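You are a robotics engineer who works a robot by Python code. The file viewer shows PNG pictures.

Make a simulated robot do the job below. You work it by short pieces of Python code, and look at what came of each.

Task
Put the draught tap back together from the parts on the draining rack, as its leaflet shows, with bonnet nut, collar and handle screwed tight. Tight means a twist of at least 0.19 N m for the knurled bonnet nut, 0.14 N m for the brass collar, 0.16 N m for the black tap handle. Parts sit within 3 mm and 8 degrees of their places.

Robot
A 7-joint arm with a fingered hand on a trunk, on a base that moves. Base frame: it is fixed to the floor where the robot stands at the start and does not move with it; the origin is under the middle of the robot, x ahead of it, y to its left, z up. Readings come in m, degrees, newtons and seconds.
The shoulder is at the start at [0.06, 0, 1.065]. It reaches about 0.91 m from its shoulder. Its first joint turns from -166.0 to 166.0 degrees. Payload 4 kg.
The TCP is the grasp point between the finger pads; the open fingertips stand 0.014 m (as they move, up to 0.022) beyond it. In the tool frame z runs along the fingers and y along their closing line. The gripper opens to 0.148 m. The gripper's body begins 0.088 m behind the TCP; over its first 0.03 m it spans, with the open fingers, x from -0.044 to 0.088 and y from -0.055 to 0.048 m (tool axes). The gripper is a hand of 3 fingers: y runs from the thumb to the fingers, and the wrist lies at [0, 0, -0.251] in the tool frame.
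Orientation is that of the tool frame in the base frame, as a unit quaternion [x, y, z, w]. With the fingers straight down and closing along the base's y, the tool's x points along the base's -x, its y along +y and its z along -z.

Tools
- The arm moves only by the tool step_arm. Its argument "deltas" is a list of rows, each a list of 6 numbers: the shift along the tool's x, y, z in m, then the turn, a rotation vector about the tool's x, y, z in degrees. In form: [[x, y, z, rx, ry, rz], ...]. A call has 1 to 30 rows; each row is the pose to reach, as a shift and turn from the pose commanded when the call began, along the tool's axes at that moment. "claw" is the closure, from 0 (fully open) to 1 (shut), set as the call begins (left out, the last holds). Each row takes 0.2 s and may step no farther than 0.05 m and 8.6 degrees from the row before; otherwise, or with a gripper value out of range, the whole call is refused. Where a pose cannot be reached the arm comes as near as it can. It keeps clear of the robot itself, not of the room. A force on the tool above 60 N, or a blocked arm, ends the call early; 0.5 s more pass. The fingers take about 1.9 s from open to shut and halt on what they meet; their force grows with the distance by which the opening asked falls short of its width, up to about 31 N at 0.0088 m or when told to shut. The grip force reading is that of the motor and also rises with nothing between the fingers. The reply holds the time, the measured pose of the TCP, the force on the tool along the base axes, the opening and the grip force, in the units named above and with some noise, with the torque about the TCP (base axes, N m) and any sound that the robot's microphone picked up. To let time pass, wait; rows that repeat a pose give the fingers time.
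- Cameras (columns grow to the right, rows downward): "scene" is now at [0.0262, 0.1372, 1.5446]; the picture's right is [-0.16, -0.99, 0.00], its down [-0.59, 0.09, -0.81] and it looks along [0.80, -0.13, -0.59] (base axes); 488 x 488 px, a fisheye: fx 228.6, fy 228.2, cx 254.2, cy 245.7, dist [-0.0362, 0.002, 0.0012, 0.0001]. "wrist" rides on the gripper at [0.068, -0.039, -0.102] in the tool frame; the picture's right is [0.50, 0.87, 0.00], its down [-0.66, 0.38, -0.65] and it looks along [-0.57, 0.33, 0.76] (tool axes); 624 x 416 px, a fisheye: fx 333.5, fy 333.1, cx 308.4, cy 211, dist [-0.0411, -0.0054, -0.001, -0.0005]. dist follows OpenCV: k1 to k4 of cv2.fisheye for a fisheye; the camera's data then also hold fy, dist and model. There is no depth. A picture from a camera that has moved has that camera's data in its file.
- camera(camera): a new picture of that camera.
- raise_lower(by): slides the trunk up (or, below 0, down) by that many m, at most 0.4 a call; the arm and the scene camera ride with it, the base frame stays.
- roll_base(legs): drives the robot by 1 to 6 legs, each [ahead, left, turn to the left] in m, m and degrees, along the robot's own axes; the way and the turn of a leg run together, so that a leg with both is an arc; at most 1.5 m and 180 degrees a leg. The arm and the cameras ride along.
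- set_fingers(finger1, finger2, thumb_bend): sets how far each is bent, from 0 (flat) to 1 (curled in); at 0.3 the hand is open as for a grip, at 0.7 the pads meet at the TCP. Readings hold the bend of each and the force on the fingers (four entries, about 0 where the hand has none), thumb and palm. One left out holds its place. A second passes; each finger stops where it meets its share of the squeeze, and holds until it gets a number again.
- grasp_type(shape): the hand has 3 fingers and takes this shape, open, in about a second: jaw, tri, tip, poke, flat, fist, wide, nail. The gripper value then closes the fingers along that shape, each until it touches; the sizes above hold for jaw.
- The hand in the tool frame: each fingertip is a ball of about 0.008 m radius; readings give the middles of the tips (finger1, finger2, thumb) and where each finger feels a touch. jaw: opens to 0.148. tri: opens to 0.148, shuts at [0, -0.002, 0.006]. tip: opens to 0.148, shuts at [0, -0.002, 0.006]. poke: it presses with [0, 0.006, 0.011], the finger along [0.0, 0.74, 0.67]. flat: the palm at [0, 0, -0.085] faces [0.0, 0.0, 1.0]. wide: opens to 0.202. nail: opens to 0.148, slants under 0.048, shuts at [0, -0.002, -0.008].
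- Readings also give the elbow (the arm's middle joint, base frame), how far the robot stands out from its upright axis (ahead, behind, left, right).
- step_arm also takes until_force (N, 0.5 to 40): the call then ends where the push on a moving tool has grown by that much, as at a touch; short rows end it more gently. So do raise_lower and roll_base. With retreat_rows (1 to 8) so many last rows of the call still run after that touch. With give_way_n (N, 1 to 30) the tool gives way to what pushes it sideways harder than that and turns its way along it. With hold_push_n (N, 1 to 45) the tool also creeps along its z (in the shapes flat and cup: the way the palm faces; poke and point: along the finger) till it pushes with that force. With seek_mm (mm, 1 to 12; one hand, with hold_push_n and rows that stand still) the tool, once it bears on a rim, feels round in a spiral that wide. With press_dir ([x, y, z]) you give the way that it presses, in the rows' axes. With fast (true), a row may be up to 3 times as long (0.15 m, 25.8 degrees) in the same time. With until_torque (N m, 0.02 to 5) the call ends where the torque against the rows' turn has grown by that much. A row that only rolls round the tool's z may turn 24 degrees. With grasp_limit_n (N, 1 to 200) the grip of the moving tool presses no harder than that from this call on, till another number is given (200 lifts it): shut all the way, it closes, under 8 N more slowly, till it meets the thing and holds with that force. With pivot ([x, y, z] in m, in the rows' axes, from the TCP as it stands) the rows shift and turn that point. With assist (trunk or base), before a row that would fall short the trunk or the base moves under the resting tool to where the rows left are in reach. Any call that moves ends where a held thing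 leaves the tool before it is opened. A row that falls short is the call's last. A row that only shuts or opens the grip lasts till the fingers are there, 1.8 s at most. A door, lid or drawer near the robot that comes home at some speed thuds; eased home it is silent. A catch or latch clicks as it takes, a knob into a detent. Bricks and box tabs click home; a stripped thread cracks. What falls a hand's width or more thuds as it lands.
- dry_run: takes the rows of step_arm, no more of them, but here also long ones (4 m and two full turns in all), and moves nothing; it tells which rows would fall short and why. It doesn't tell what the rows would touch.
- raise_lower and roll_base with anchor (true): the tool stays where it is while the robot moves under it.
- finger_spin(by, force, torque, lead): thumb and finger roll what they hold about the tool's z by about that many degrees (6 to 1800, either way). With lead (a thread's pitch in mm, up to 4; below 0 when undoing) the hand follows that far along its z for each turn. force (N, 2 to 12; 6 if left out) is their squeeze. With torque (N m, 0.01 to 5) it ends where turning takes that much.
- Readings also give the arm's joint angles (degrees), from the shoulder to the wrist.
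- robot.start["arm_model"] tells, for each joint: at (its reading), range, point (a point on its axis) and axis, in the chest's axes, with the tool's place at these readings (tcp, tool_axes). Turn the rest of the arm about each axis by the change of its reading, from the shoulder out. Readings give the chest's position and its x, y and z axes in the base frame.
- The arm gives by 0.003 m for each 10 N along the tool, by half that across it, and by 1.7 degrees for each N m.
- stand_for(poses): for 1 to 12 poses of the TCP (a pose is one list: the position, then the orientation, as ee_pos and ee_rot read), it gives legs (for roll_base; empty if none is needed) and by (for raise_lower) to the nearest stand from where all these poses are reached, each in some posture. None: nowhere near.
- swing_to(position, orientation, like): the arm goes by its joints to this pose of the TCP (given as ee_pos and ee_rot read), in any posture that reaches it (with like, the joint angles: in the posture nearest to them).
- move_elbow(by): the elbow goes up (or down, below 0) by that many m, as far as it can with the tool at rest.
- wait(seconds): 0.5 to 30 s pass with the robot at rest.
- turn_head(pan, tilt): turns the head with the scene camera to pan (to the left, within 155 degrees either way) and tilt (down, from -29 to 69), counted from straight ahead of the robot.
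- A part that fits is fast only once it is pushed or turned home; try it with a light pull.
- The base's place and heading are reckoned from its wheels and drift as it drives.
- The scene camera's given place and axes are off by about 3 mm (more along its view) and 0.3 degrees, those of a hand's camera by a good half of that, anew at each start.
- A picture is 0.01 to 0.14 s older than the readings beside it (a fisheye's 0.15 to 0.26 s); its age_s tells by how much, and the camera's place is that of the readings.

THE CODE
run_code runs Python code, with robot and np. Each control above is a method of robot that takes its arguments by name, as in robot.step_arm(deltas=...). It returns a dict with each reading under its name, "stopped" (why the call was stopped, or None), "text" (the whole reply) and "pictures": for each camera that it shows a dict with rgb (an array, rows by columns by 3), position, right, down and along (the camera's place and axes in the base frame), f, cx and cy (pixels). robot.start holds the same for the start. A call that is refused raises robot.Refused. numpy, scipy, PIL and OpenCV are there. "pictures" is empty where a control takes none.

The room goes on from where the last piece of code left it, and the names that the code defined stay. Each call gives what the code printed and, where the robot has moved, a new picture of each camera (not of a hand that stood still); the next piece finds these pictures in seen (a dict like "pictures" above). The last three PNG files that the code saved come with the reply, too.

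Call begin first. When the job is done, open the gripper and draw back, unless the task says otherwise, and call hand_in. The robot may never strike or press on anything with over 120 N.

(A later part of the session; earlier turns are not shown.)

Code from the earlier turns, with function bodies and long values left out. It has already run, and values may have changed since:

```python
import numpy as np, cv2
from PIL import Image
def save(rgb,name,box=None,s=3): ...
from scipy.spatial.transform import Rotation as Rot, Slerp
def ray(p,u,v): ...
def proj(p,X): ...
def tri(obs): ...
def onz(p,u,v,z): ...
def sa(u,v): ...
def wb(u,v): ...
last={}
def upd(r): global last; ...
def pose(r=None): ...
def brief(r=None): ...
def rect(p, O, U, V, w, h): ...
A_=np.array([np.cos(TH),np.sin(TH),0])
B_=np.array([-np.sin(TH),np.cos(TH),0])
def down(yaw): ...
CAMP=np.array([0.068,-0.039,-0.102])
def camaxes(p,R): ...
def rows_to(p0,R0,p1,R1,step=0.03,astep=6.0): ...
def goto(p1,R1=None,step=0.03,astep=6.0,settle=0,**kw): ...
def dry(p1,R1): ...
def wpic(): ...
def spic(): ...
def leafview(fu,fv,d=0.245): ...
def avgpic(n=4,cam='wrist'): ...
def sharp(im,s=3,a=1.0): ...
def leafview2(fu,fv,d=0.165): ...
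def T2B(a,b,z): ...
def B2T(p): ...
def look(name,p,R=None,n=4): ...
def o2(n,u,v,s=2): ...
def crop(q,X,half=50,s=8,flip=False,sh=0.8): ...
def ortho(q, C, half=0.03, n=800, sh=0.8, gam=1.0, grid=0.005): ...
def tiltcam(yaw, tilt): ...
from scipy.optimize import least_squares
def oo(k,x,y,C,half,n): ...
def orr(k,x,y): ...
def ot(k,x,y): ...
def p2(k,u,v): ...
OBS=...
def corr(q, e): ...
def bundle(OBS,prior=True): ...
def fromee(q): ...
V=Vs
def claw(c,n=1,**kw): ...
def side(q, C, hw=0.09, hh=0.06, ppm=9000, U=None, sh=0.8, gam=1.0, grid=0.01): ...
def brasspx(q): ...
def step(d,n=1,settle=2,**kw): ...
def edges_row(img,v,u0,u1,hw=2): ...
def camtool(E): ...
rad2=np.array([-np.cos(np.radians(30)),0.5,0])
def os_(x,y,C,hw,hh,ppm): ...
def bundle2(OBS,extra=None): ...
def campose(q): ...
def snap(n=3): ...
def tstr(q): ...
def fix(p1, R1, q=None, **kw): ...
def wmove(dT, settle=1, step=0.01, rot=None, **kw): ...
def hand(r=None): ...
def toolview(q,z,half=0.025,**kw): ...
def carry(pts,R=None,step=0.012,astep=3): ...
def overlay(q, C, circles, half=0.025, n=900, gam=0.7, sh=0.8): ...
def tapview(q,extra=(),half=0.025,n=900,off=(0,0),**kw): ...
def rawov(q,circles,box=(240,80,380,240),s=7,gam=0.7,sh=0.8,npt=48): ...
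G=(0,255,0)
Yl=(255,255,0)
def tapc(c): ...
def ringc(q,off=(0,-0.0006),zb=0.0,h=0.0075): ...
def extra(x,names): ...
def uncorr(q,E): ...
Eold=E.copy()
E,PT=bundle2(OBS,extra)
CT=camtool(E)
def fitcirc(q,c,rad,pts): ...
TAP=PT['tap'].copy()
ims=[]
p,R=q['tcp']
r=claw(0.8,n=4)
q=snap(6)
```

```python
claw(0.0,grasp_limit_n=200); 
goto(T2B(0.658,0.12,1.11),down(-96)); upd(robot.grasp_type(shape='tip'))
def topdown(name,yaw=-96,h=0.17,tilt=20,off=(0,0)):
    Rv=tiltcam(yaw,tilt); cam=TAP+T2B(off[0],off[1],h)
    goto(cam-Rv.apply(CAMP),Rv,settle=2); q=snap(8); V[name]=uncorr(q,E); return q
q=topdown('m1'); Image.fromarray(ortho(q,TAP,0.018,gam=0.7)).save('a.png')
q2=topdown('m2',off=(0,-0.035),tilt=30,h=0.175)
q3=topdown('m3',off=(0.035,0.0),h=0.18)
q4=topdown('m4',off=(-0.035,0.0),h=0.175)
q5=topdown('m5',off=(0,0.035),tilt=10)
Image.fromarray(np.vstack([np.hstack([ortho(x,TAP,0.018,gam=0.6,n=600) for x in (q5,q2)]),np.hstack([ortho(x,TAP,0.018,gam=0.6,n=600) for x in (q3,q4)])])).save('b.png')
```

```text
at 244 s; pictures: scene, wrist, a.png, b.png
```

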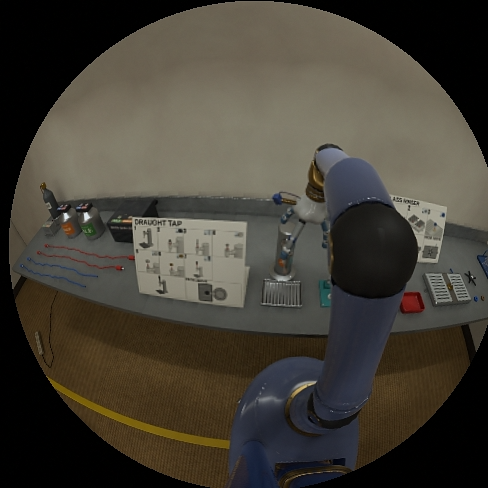

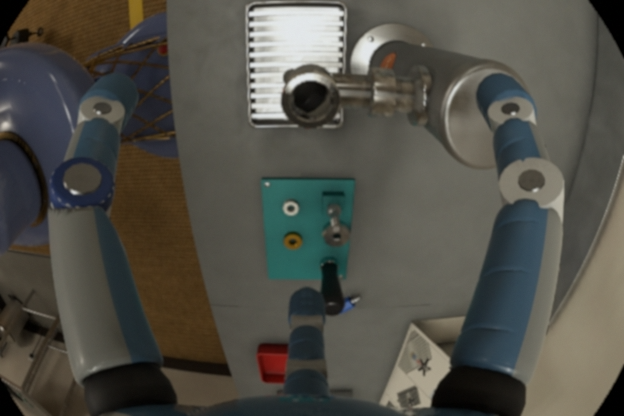

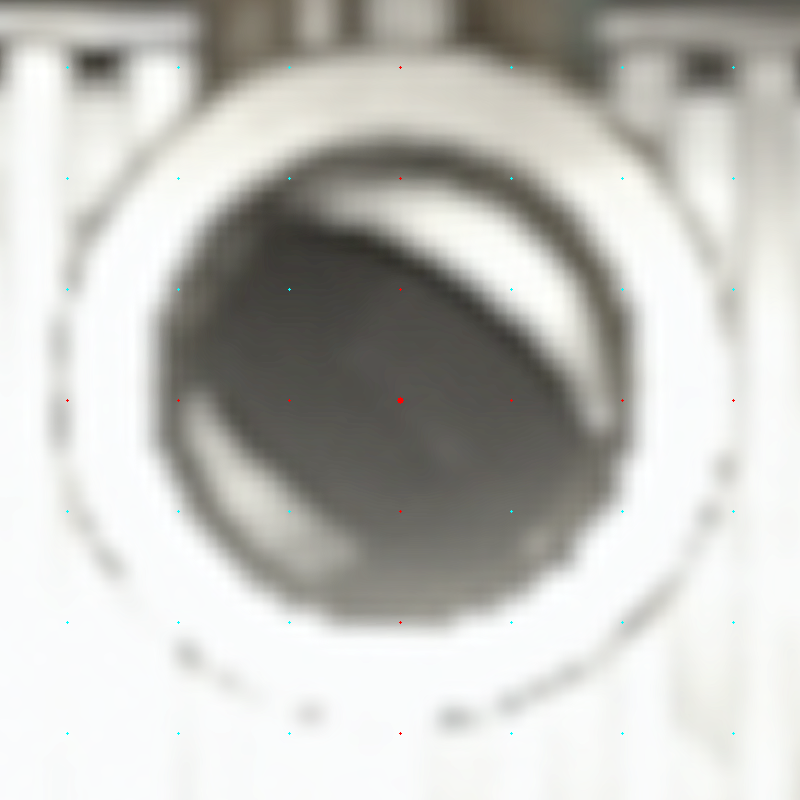

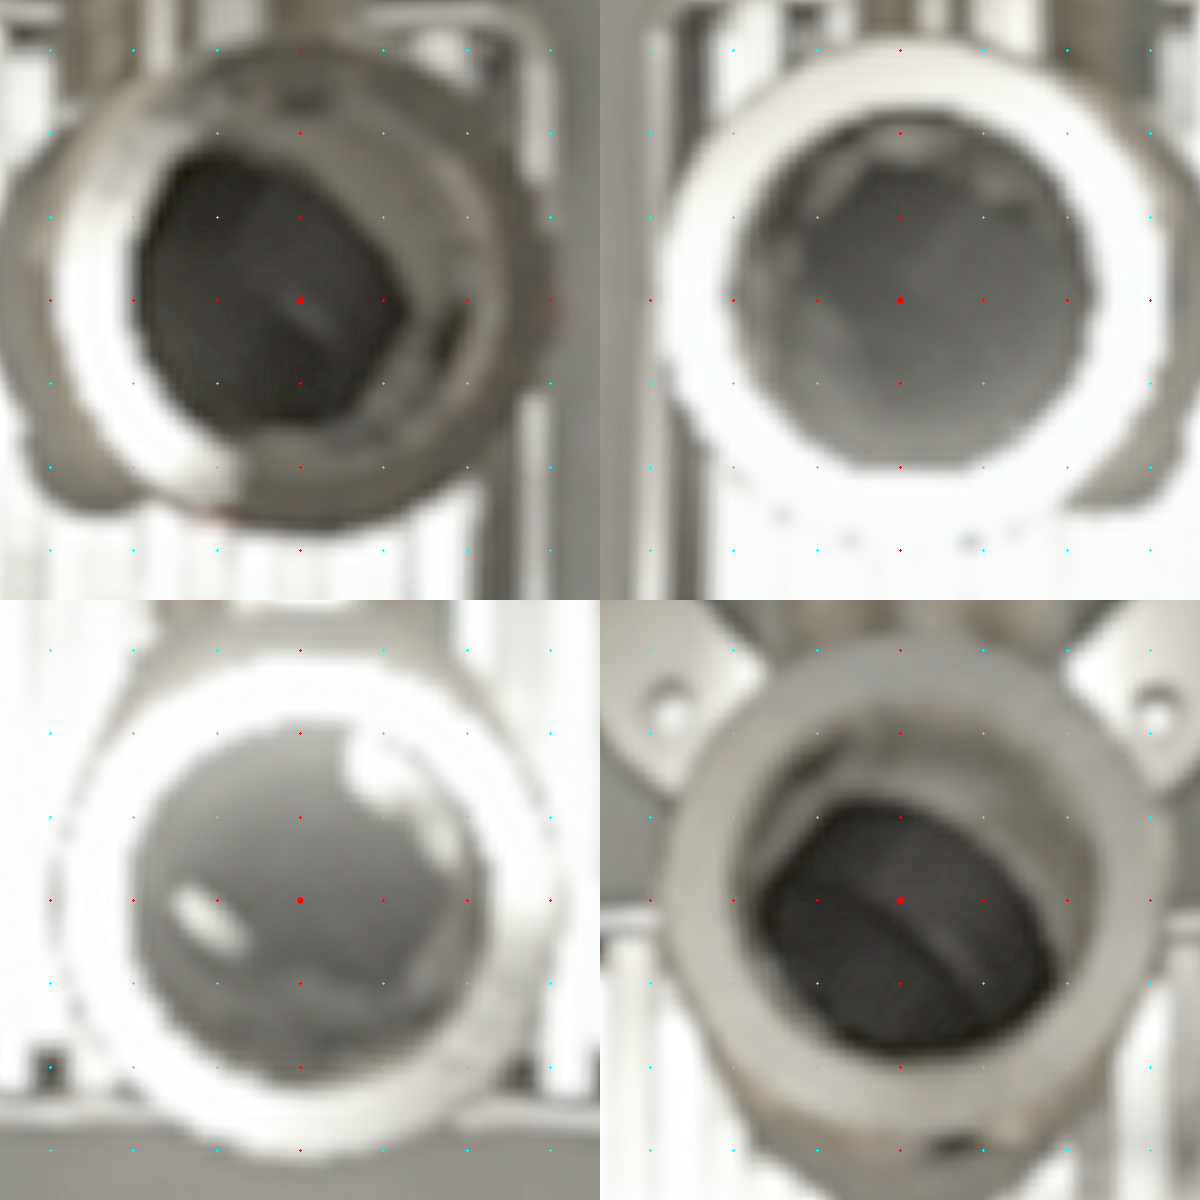

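```python
goto(T2B(0.658,0.10,1.13),down(-66))
goto(T2B(0.67,-0.03,1.10),down(-6))
LV_=T2B(0.6898,-0.0543,0.8955)
goto(np.r_[LV_[:2],0.97],down(-6))
ims=[]
for sh in ['jaw','tri','tip']:
    upd(robot.grasp_type(shape=sh)); claw(0.9); upd(robot.wait(seconds=0.5)); hand(); ims.append(cv2.resize(wpic()['rgb'][90:400,110:510],None,fx=1.5,fy=1.5))
Image.fromarray(np.hstack(ims)).save('a.png')
```

```text
w 0.0147 ff 0.1 [0.0, 0.0, 0.0, 0.0, 0.0, 0.1] tips [[0.0133, 0.0068, 0.0055], [-0.0123, 0.0079, 0.0058], [0.0002, -0.0155, 0.0057]] touch None F [-0.05, -0.24, -0.07] stop None
w 0.0138 ff 0.0 [0.0, 0.1, 0.0, 0.1, 0.0, 0.1] tips [[0.0136, 0.0067, 0.0069], [-0.0131, 0.0078, 0.0058], [0.0, -0.0157, 0.0064]] touch None F [0.05, 0.04, -0.25] stop None
w 0.0141 ff 0.2 [0.1, 0.0, 0.0, 0.0, 0.1, 0.0] tips [[0.0131, 0.0068, 0.0061], [-0.0133, 0.007, 0.006], [0.0002, -0.0153, 0.0059]] touch None F [0.07, 0.29, 0.28] stop None
at 262 s; pictures: scene, wrist, a.png
```

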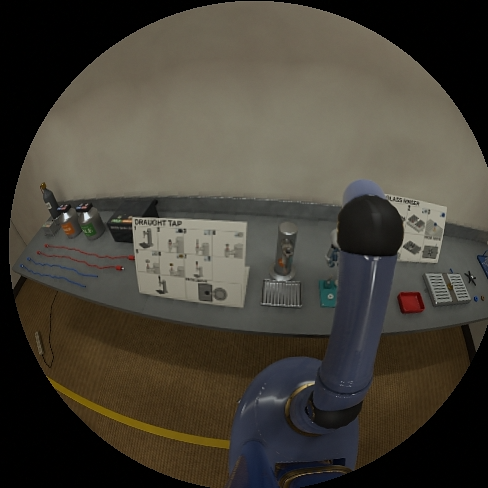

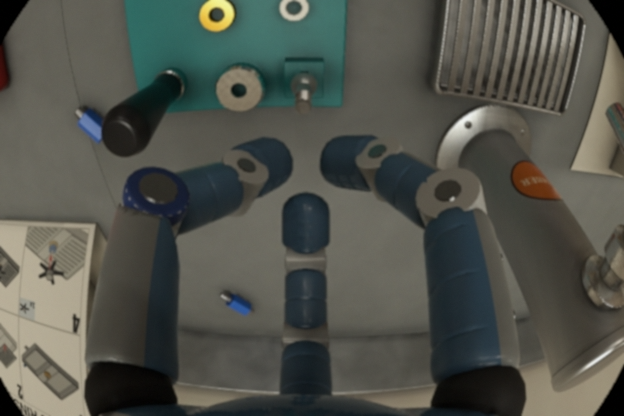

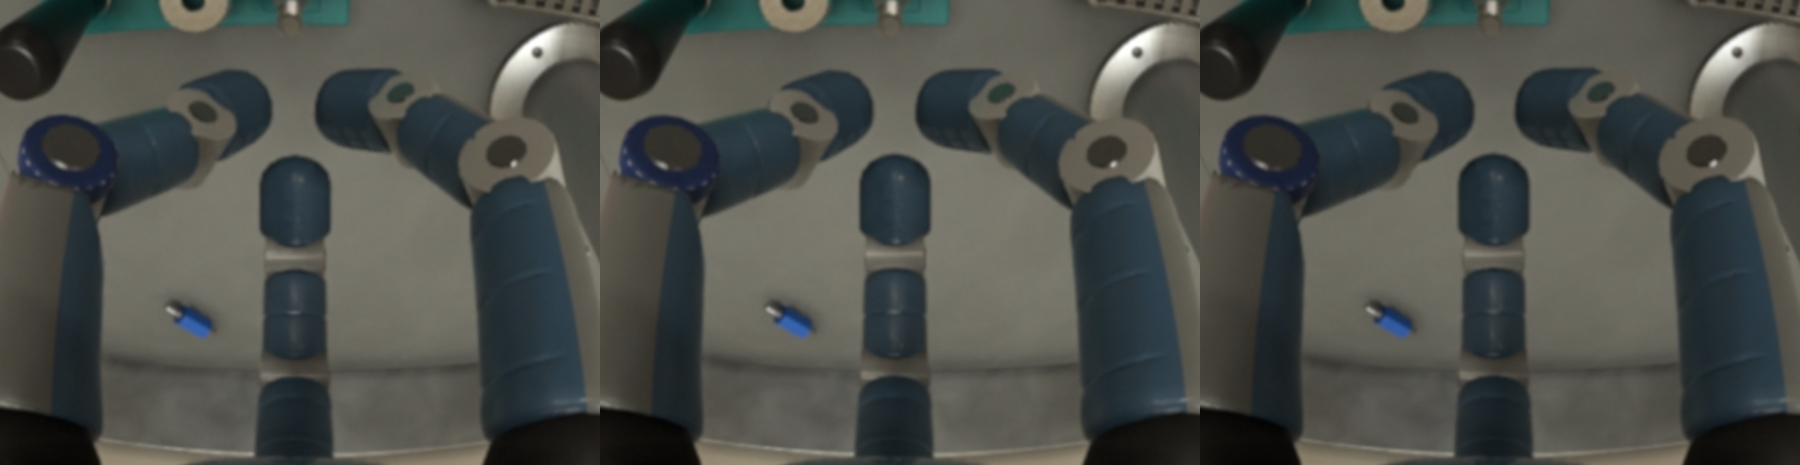

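```python
claw(0.8)
goto(np.r_[LV_[:2],0.93],down(-6)); fix(np.r_[LV_[:2],0.92],down(-6))
q=snap(6); print(tstr(q)); V['l1']=uncorr(q,E)
p,R=q['tcp']
def axc(q,z,rad,col=G):
    p,R=q['tcp']; d=R.apply([0,0,1]); c=p+d*(z-p[2])/d[2]; return (c,rad,col)
a=rawov(q,[axc(q,0.8955,0.00475),axc(q,0.8545,0.00875,Yl)],box=(265,70,350,200),s=8)
wmove([0,0,-0.02],until_force=3)
q=snap(6); print(tstr(q)); V['l2']=uncorr(q,E)
b=rawov(q,[axc(q,0.8955,0.00475),axc(q,0.8545,0.00875,Yl)],box=(265,80,350,210),s=8)
Image.fromarray(np.hstack([a,b])).save('a.png')
```

```text
tcp(T) [ 0.6893 -0.056   0.9202] tilt(a,b) -0.34 0.04 yaw -5.65
tcp(T) [ 0.6892 -0.0552  0.9014] tilt(a,b) -0.34 0.04 yaw -5.67
at 268 s; pictures: scene, wrist, a.png
```

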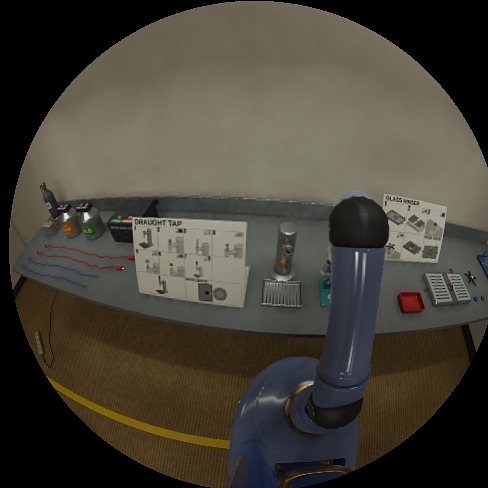

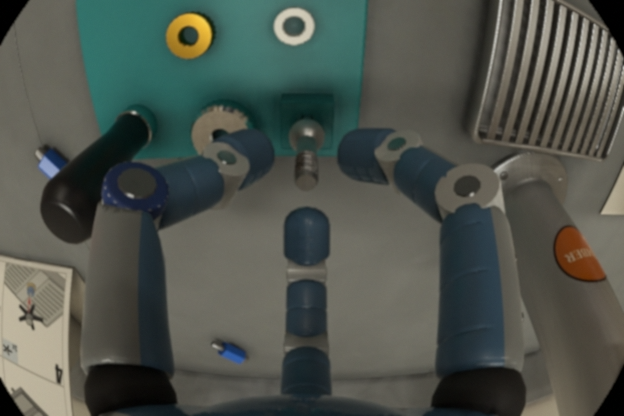

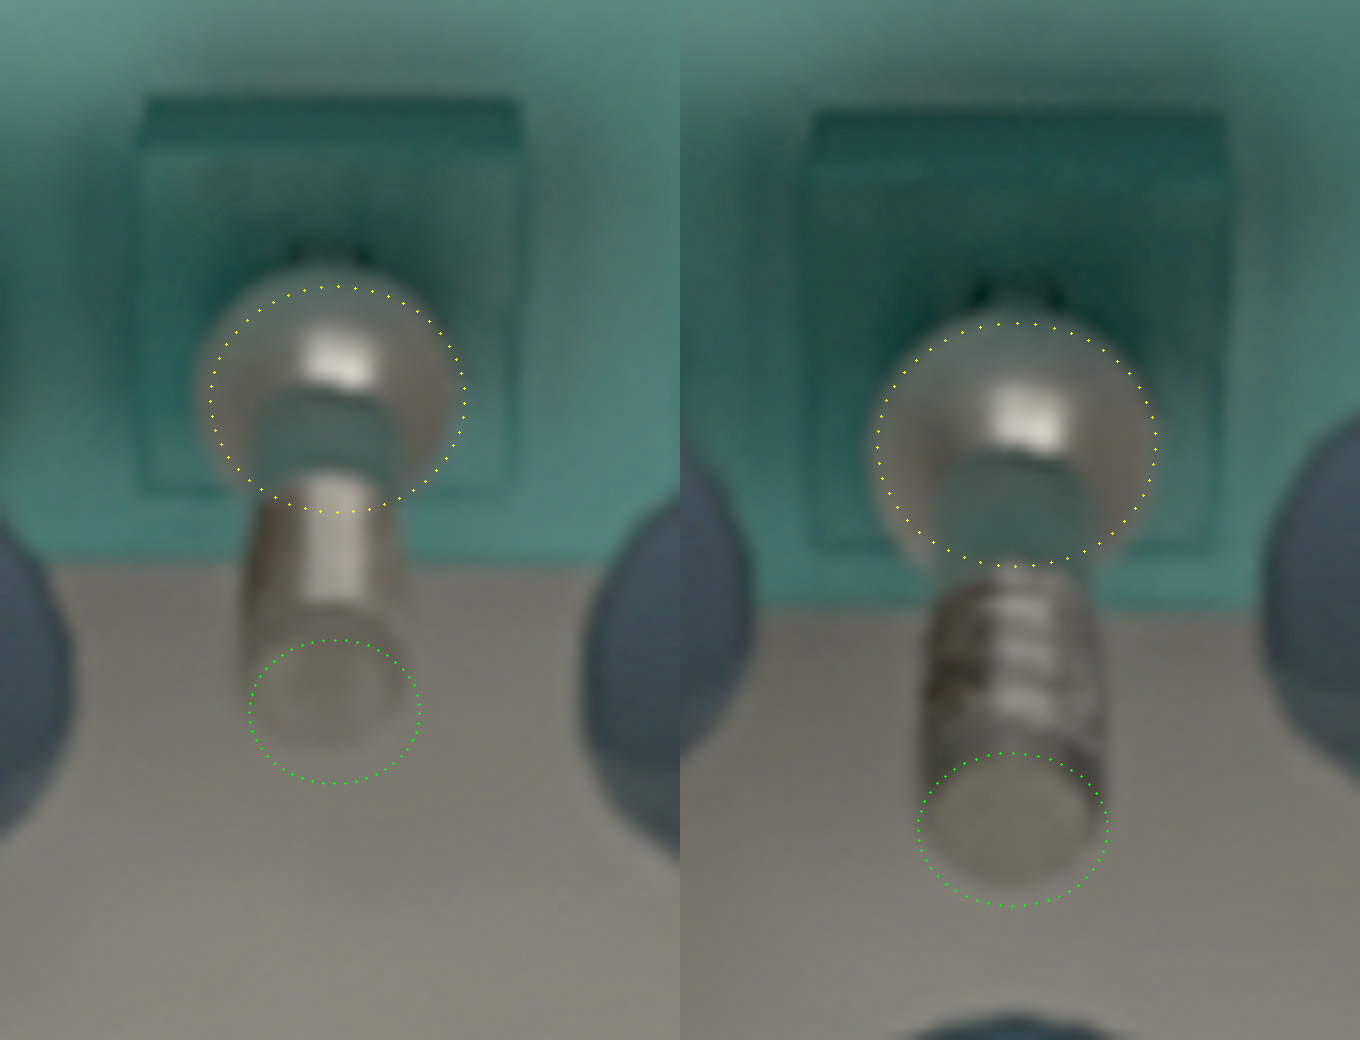

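```python
wmove([0,0,-0.011],step=0.004,until_force=3)
r=claw(1.0,n=3,grasp_limit_n=12); hand()
q=snap(4); print(tstr(q)); hand(); V['l3']=uncorr(q,E); ZPICK_L=q['tcp'][0][2]
a=rawov(q,[axc(q,0.8955,0.00475),axc(q,0.8545,0.009,Yl)],box=(265,90,350,220),s=7)
r=wmove([0,0,0.03],step=0.004,until_force=6); hand()
q=snap(6); print(tstr(q)); hand(); V['l4']=uncorr(q,E)
dz=q['tcp'][0][2]-ZPICK_L
b=rawov(q,[axc(q,0.8955+dz,0.00475),axc(q,0.8545+dz,0.009,Yl)],box=(265,90,350,220),s=7)
Image.fromarray(np.hstack([a,b])).save('a.png')
```

```text
w 0.0057 ff 12.3 [11.3, 11.3, 0.0, 0.1, 11.1, 0.1] tips [[0.0071, 0.0051, 0.0062], [-0.0098, 0.005, 0.0061], [-0.0004, -0.0101, 0.0047]] touch [[0.0041, 0.0018, 0.006], [-0.0049, 0.0023, 0.0063], [0.0004, -0.0054, 0.0052]] F [0.02, 0.08, 0.27] stop None
tcp(T) [ 0.6901 -0.0549  0.8892] tilt(a,b) -0.39 0.10 yaw -5.71
w 0.0058 ff 11.8 [11.2, 11.3, 0.0, 0.0, 10.9, 0.0] tips [[0.0071, 0.0051, 0.0062], [-0.0098, 0.005, 0.0061], [-0.0004, -0.0101, 0.0047]] touch [[0.0034, 0.0038, 0.0063], [-0.0047, 0.002, 0.0057], [-0.0003, -0.0046, 0.005]] F [-0.23, 0.02, -0.11] stop None
w 0.0058 ff 12.0 [10.8, 10.7, 0.0, 0.0, 11.1, 0.1] tips [[0.0071, 0.0051, 0.0062], [-0.0098, 0.005, 0.0061], [-0.0004, -0.0101, 0.0047]] touch [[0.0033, 0.0036, 0.0067], [-0.0051, 0.0015, 0.0057], [0.0009, -0.0048, 0.0049]] F [-0.4, -0.4, -0.5] stop None
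tcp(T) [ 0.6901 -0.0564  0.9189] tilt(a,b) -0.33 -0.05 yaw -5.64
w 0.0058 ff 12.1 [10.9, 10.7, 0.0, 0.0, 11.0, 0.0] tips [[0.0071, 0.0051, 0.0062], [-0.0098, 0.005, 0.0061], [-0.0004, -0.0101, 0.0047]] touch [[0.0035, 0.0027, 0.0064], [-0.0053, 0.0018, 0.0063], [0.0008, -0.0048, 0.0049]] F [0.03, -0.09, -0.39] stop None
at 273 s; pictures: scene, wrist, a.png
```

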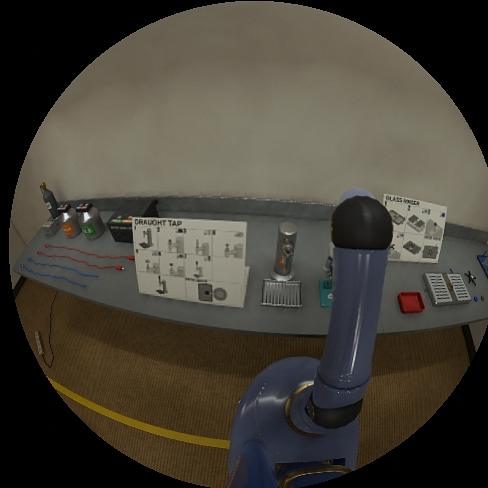

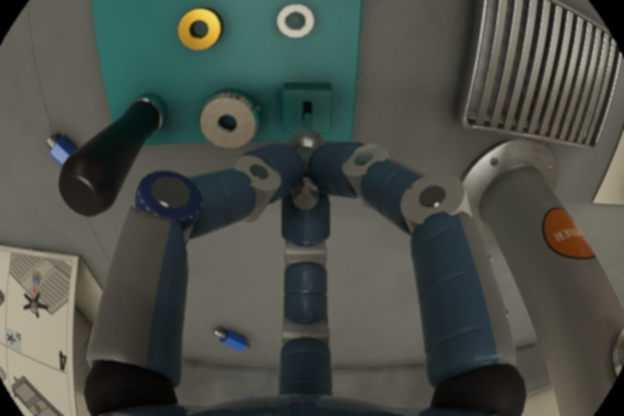

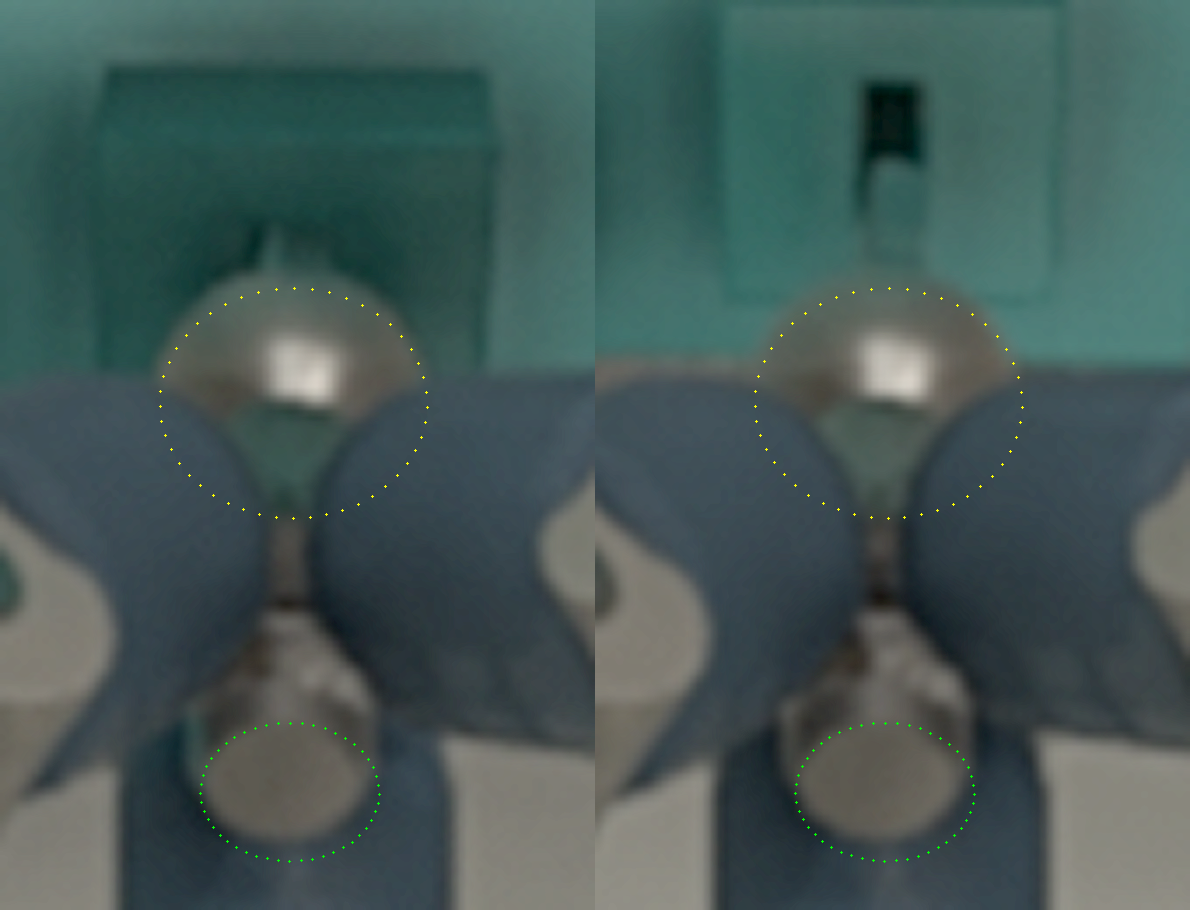

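```python
ok=carry([T2B(0.69,-0.055,0.97),T2B(0.68,0.0,1.125)],down(-6),step=0.015); hand()
q=snap(8); print(tstr(q)); V['l5']=uncorr(q,E)
def toolpts(q,pts): 
    p,R=q['tcp']; return [p+R.apply(x) for x in pts]
def rawpts(q,pts,box,s=8,gam=0.8):
    im=rawov(q,[],box,s,gam)
    for X in pts:
        u,v=proj(q,X); cv2.circle(im,(int(round((u-box[0]+.5)*s-.5)),int(round((v-box[1]+.5)*s-.5))),2,G,-1)
    return im
lat=np.array([0.5,0.866,0])
pts=[rad2*sx*0.006+lat*sy*0.0025+[0,0,z] for sx in (-1,) for sy in (-1,1) for z in (0.0606,0.05)]
Image.fromarray(rawpts(q,toolpts(q,pts),(270,95,345,175),s=11)).save('a.png')
for z in (0.058,0.0606,0.063):
    o,d=ray(CT,307.6,112.4); X=o+d*(z-o[2])/d[2]; print(z,X@rad2,X@lat)
```

```text
w 0.0061 ff 12.0 [11.0, 11.0, 0.1, 0.1, 11.1, 0.0] tips [[0.0087, 0.0045, 0.0057], [-0.0083, 0.005, 0.0052], [-0.0004, -0.0101, 0.0047]] touch [[0.0038, 0.0015, 0.006], [-0.004, 0.0027, 0.005], [0.0011, -0.0044, 0.0051]] F [0.5, -0.2, -0.7] stop None
tcp(T) [0.6808 0.0034 1.1256] tilt(a,b) -0.01 -0.11 yaw -5.74
0.058 -0.00796344567379276 0.0004890433658540714
0.0606 -0.006804759616728268 0.00048458721521293854
0.063 -0.005735203256361054 0.0004804738453903536
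at 278 s; pictures: scene, wrist, a.png
```

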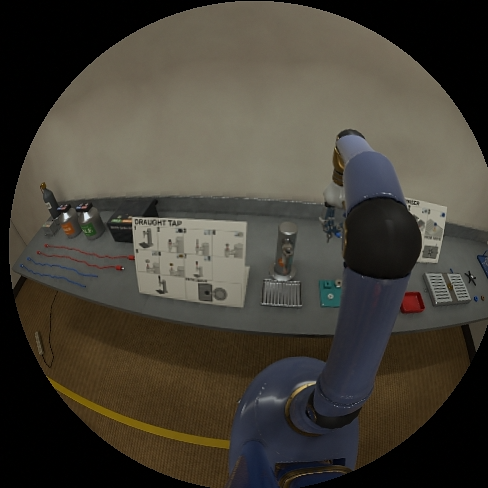

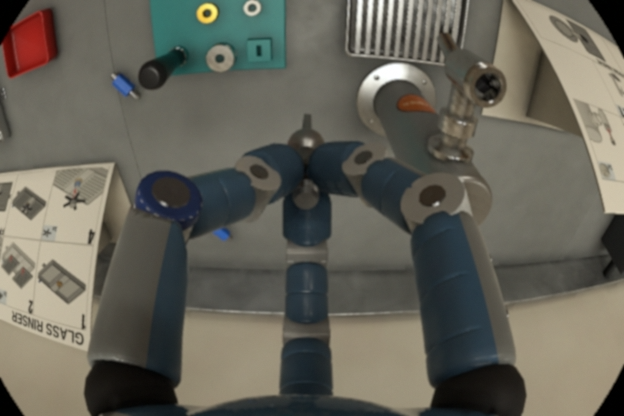

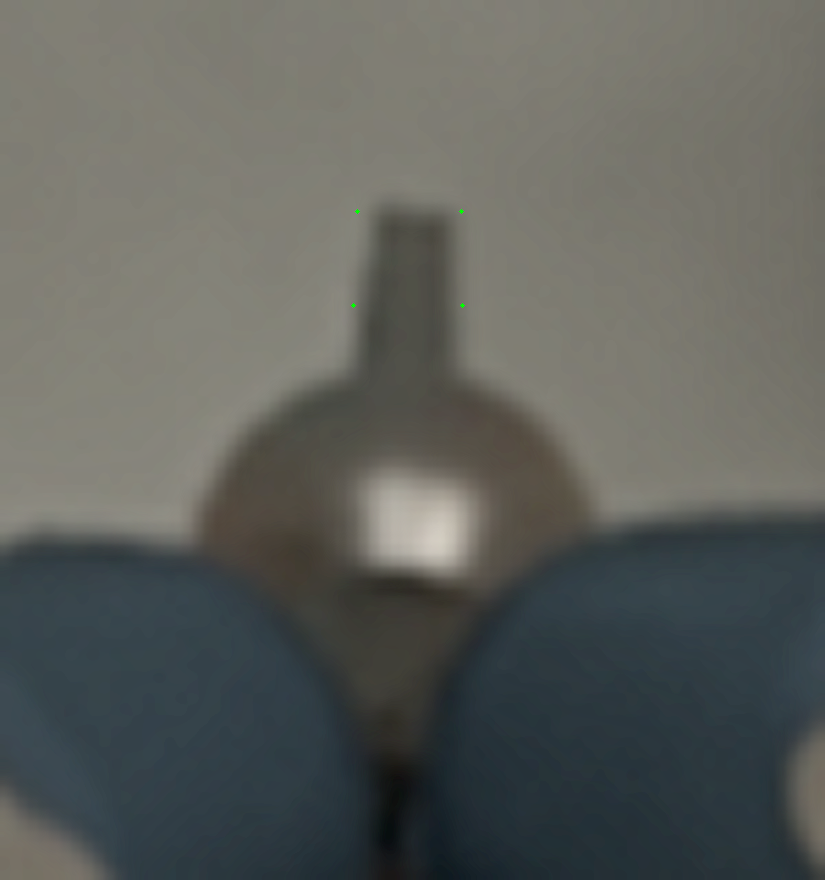

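```python
hd=np.radians(-41); Nn=np.array([np.cos(hd),np.sin(hd),0])
TAP=T2B(0.6586,0.1205,1.0378); TAPz=TAP[2]
ok=carry([T2B(0.665,0.06,1.125)],down(20),step=0.015,astep=4)
tgt=TAP+T2B(*(-0.005*Nn)); 
ok=carry([np.r_[tgt[:2],1.122]],down(43),step=0.012,astep=4); hand()
fix(np.r_[tgt[:2],1.118],down(43))
q=snap(8); print(tstr(q), B2T(tgt)); V['l6']=uncorr(q,E)
def tang(q,z=0.0606):
    return toolpts(q,[rad2*sx*0.006+lat*(sy*0.002+0.00025)+[0,0,z] for sx in (-1,1) for sy in (-1,1)])
def tangview(q,half=0.022,n=880):
    p,R=q['tcp']; im=overlay(q,TAP,[(TAP,0.011,G),(TAP,0.015,G)],half,n)
    for X in tang(q):
        cv2.circle(im,(int(round(n/2-((X-TAP)@B_)/half*n/2)),int(round(n/2-((X-TAP)@A_)/half*n/2))),4,Yl,-1)
    return im
Image.fromarray(tangview(q)).save('a.png')
```

```text
w 0.0061 ff 12.3 [10.2, 10.4, 0.1, 0.0, 11.0, 0.0] tips [[0.0087, 0.0045, 0.0057], [-0.0093, 0.0045, 0.005], [-0.0004, -0.0101, 0.0047]] touch [[0.0044, 0.0022, 0.0055], [-0.0045, 0.0029, 0.0051], [0.0006, -0.0053, 0.0055]] F [-0.6, 0.1, -0.8] stop None
tcp(T) [0.6541 0.1238 1.1182] tilt(a,b) 0.01 0.07 yaw 43.16 [0.6548 0.1238 1.0378]
at 283 s; pictures: scene, wrist, a.png
```

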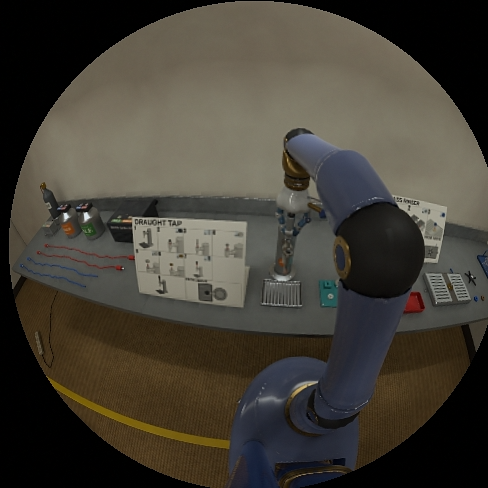

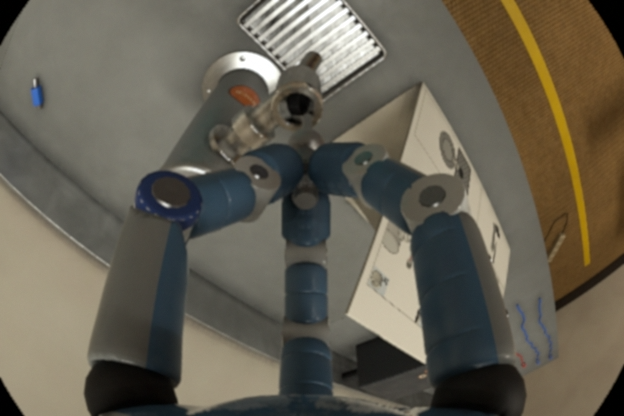

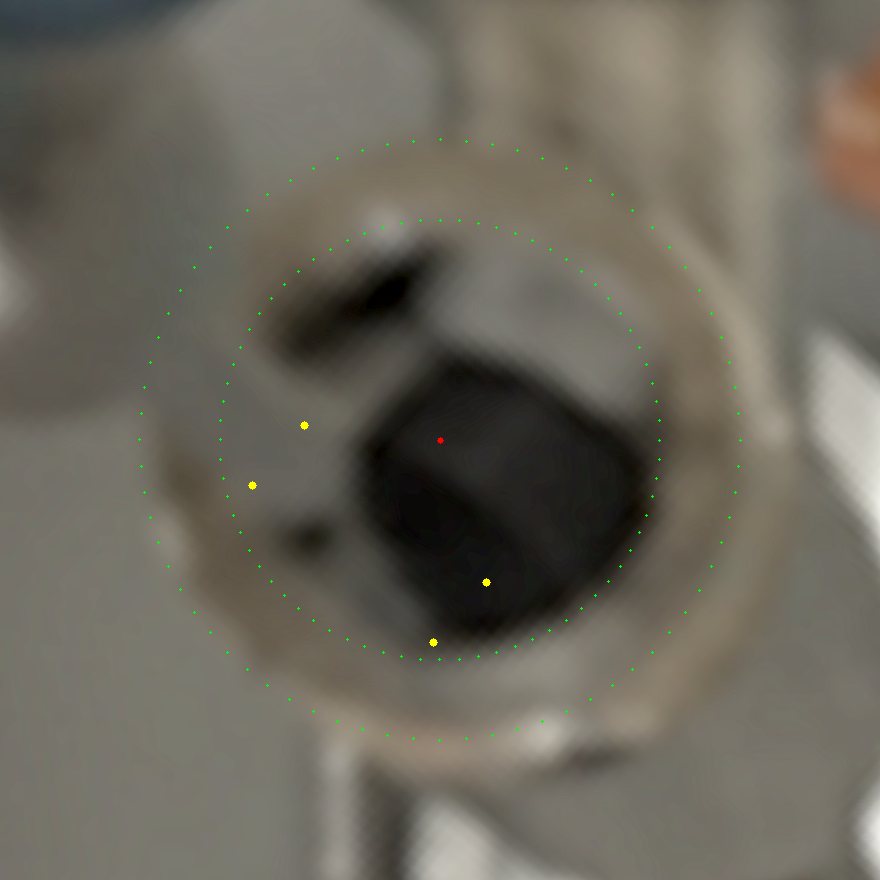

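```python
wmove([*(0.0008*Nn[:2]),-0.017],step=0.004,until_force=2.5); hand()
q=snap(6); print(tstr(q)); a=tangview(q)
wmove([0,0,-0.0145],step=0.001,until_force=2); brief(); hand()
q=snap(6); print(tstr(q)); b=tangview(q)
Image.fromarray(np.hstack([a,b])).save('a.png')
```

```text
w 0.0061 ff 12.2 [10.5, 11.0, 0.1, 0.0, 10.7, 0.0] tips [[0.0081, 0.0063, 0.0062], [-0.0092, 0.005, 0.0058], [-0.0004, -0.0101, 0.0047]] touch [[0.0037, 0.0017, 0.0056], [-0.0041, 0.0019, 0.0059], [-0.0002, -0.0052, 0.0047]] F [-1.5, 0.5, -1.7] stop None
tcp(T) [0.6547 0.1241 1.1006] tilt(a,b) 0.03 0.05 yaw 43.26
t 288.0 pos [0.5474, 0.3791, 1.0847] rot [-0.369, 0.929, 0.0, 0.0] F [0.5, 0.0, -0.8] T [-0.01, -0.01, 0.02] w 0.0061 ff 11.6 stop None
w 0.0061 ff 11.6 [10.3, 10.7, 0.1, 0.0, 11.0, 0.1] tips [[0.0081, 0.0054, 0.0058], [-0.0089, 0.0044, 0.0056], [-0.0004, -0.0101, 0.0047]] touch [[0.0037, 0.002, 0.0054], [-0.0032, 0.0026, 0.0052], [0.0, -0.0053, 0.005]] F [0.5, 0.0, -0.8] stop None
tcp(T) [0.6547 0.1241 1.0857] tilt(a,b) 0.12 -0.03 yaw 43.19
at 289 s; pictures: scene, wrist, a.png
```

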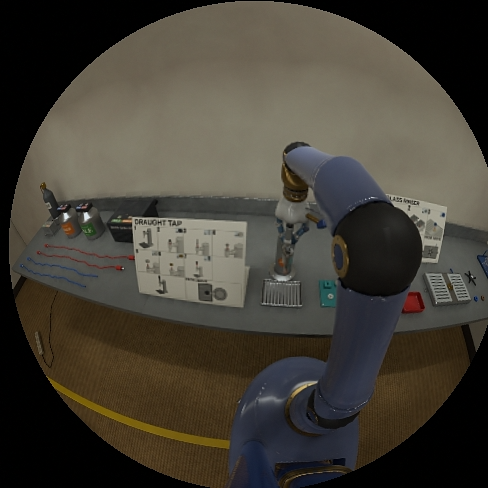

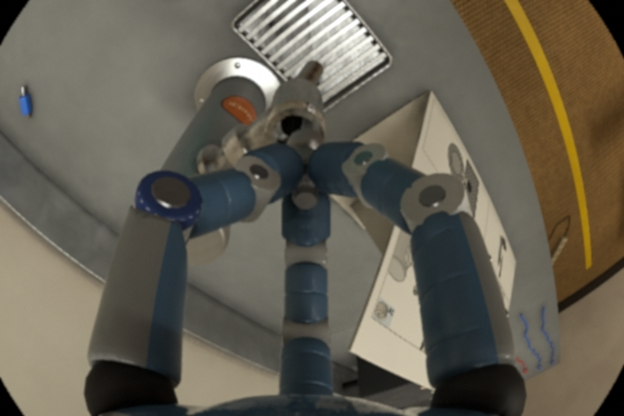

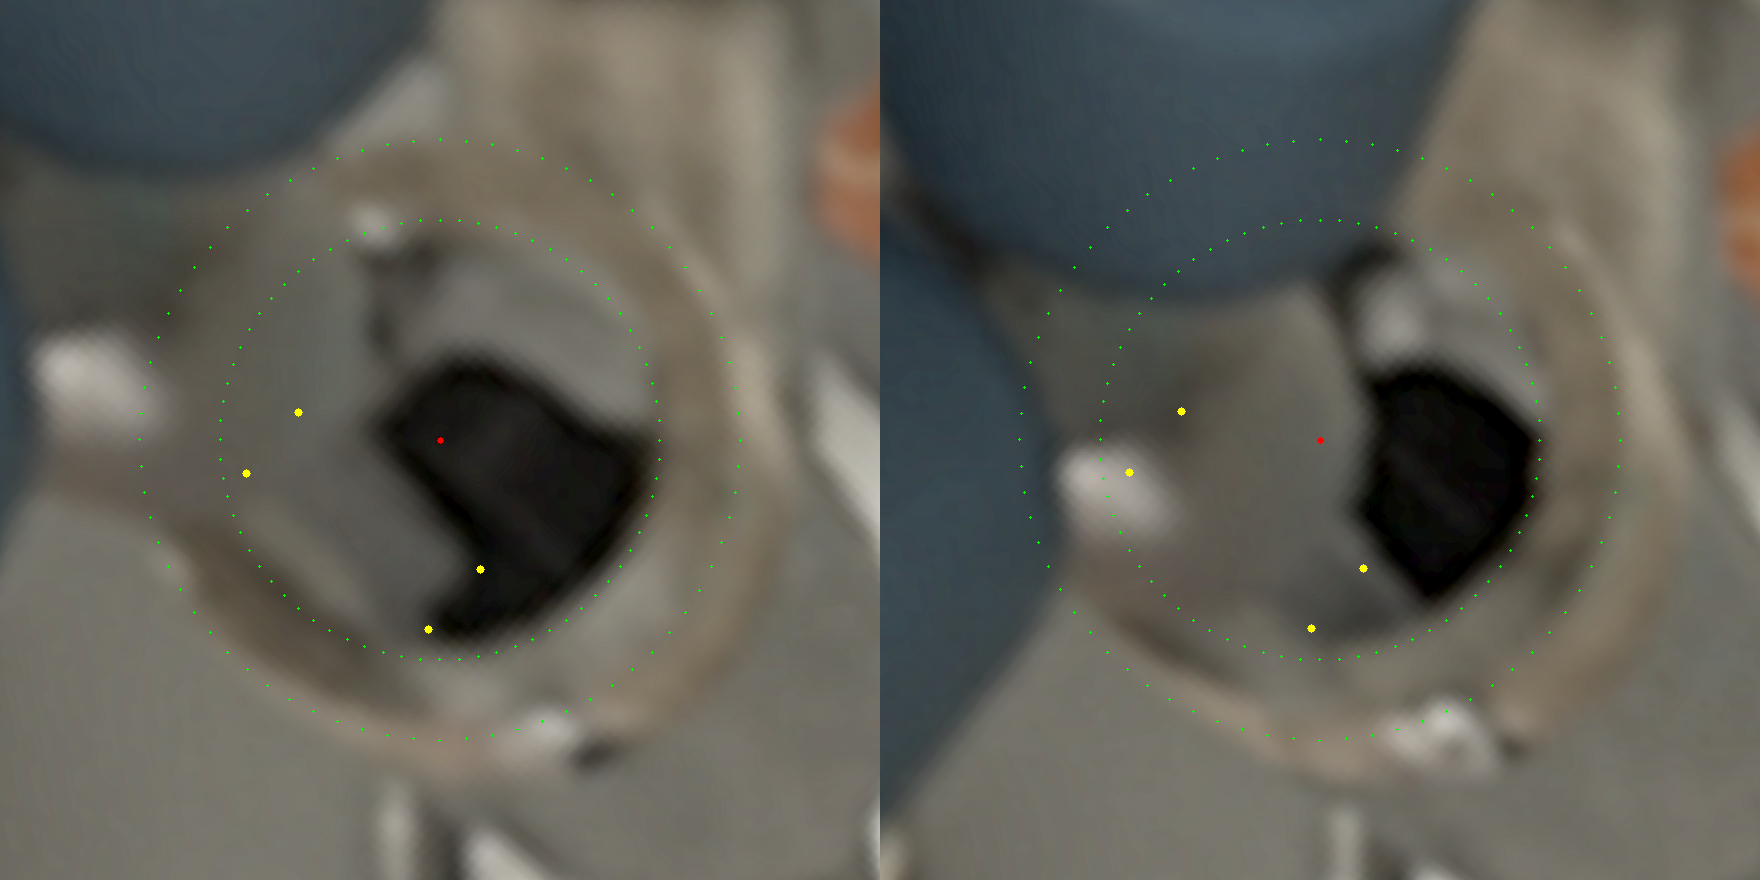

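```python
ims=[]
for k in range(2):
    wmove([*(0.005*Nn[:2]),-0.001],step=0.0007,until_force=2.2); brief()
    q=snap(6); hand(); print(tstr(q)); ims.append(tangview(q))
    if np.linalg.norm(last['mean force'])>1.5: break
Image.fromarray(np.hstack(ims)).save('a.png')
```

```text
t 290.5 pos [0.5515, 0.3773, 1.0837] rot [-0.369, 0.929, 0.0, 0.0] F [0.2, 0.5, -0.4] T [-0.02, 0.05, 0.01] w 0.0061 ff 11.6 stop None
w 0.0061 ff 11.9 [10.6, 10.6, 0.0, 0.1, 10.9, 0.0] tips [[0.0089, 0.0039, 0.0054], [-0.0089, 0.0044, 0.0056], [-0.0004, -0.0101, 0.0047]] touch [[0.0044, 0.0011, 0.0054], [-0.004, 0.0023, 0.0054], [0.0, -0.0051, 0.0047]] F [-0.36, -0.23, -0.82] stop None
tcp(T) [0.6581 0.1206 1.0845] tilt(a,b) -0.02 -0.01 yaw 43.12
t 293.1 pos [0.5556, 0.3762, 1.0839] rot [-0.369, 0.93, 0.001, 0.0] F [-1.0, 0.5, -0.2] T [0.0, 0.01, 0.03] w 0.0061 ff 11.8 stop None
w 0.0061 ff 11.7 [10.9, 10.8, 0.0, 0.0, 10.8, 0.0] tips [[0.0078, 0.0034, 0.0058], [-0.0089, 0.0044, 0.0056], [-0.0004, -0.0101, 0.0047]] touch [[0.0034, 0.0021, 0.0057], [-0.0041, 0.0018, 0.0063], [-0.0003, -0.0045, 0.0047]] F [-0.63, 0.17, 0.6] stop None
tcp(T) [0.6612 0.1183 1.0863] tilt(a,b) 0.07 0.04 yaw 43.23
at 294 s; pictures: scene, wrist, a.png
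```

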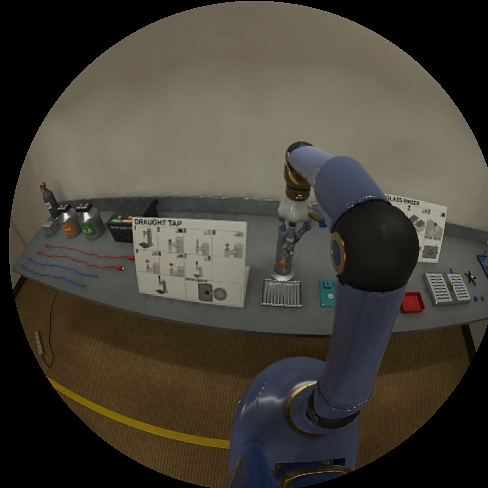

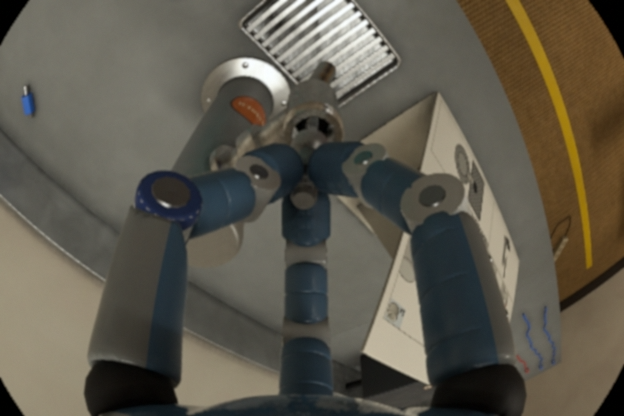

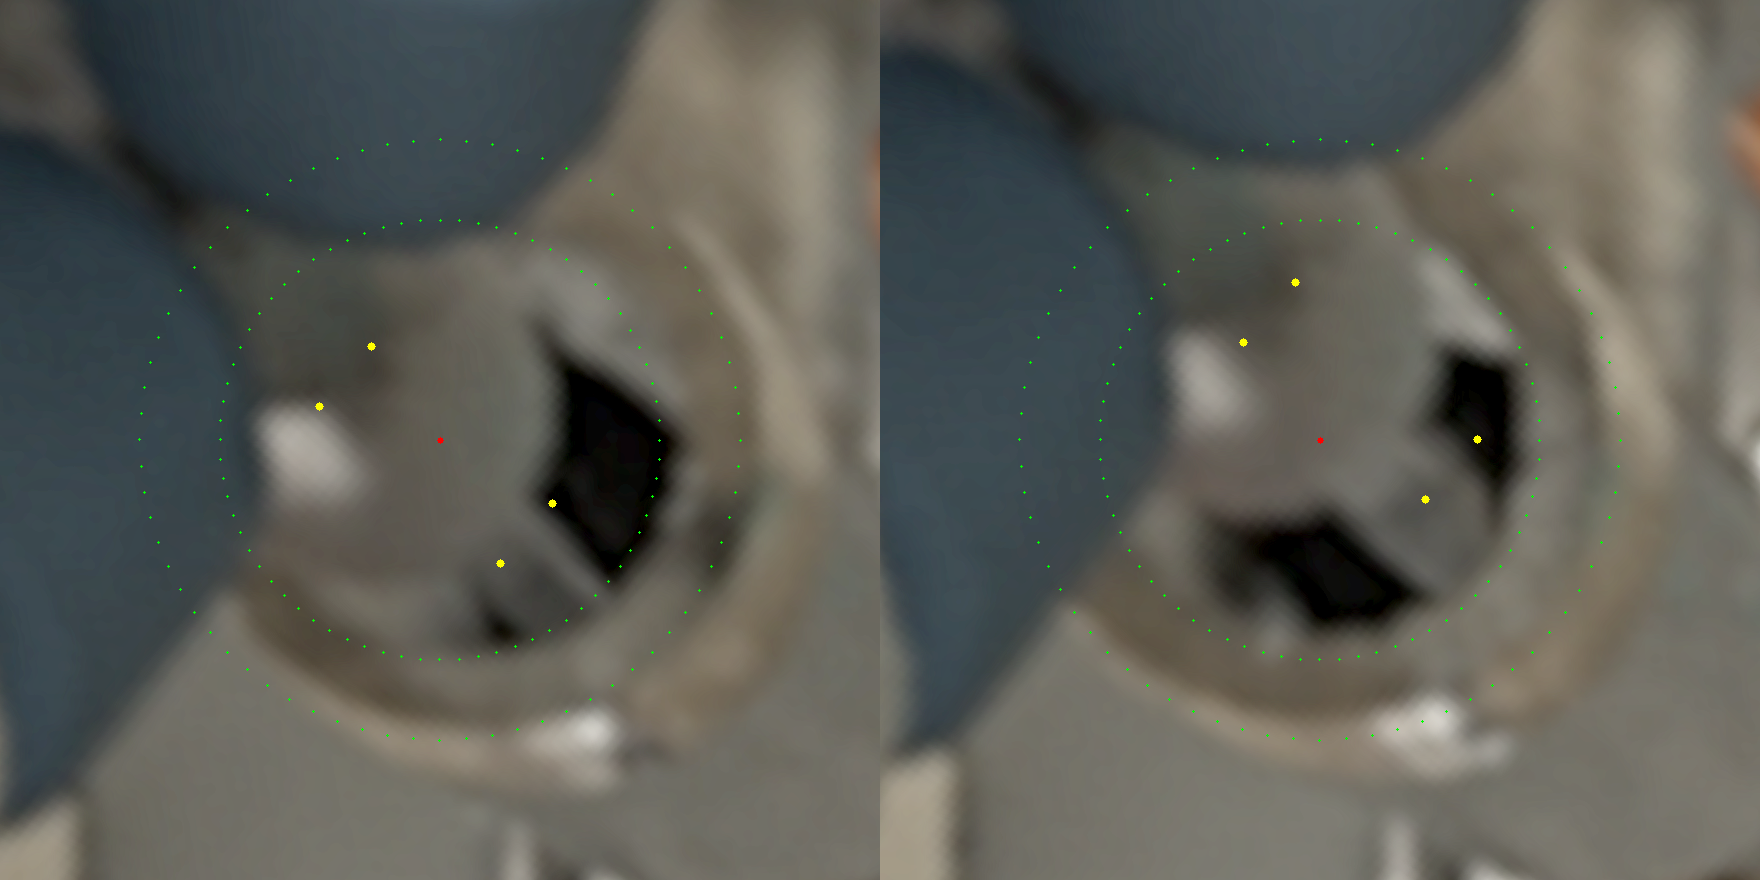

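```python
wmove([*(-0.002*Nn[:2]),0.008],step=0.002); wmove([0,0,0.035],step=0.008)
q=snap(6); hand(); print(tstr(q)); a=tangview(q)
wmove([0.03,0.035,0.0],step=0.01)
q=snap(6); hand(); print(tstr(q)); b=overlay(q,TAP,[(TAP,0.011,G),(TAP,0.015,G)],0.022,880)
Image.fromarray(np.hstack([a,b])).save('a.png')
```

```text
w 0.006 ff 11.7 [10.3, 10.5, 0.0, 0.1, 11.3, 0.0] tips [[0.0074, 0.0055, 0.0059], [-0.0092, 0.0057, 0.0062], [-0.0004, -0.0101, 0.0047]] touch [[0.004, 0.0019, 0.0069], [-0.0041, 0.0025, 0.006], [0.0001, -0.0056, 0.0044]] F [-0.31, 0.03, -0.68] stop None
tcp(T) [0.6615 0.1193 1.1266] tilt(a,b) -0.02 0.06 yaw 43.20
w 0.006 ff 11.6 [10.3, 10.4, 0.0, 0.1, 11.0, 0.0] tips [[0.008, 0.0039, 0.0061], [-0.0092, 0.0057, 0.0062], [-0.0004, -0.0101, 0.0047]] touch [[0.0038, 0.0023, 0.0062], [-0.0041, 0.0016, 0.0062], [-0.0003, -0.0051, 0.0043]] F [0.05, 0.12, -0.52] stop None
tcp(T) [0.6904 0.154  1.1273] tilt(a,b) -0.01 0.08 yaw 43.24
at 299 s; pictures: scene, wrist, a.png
```

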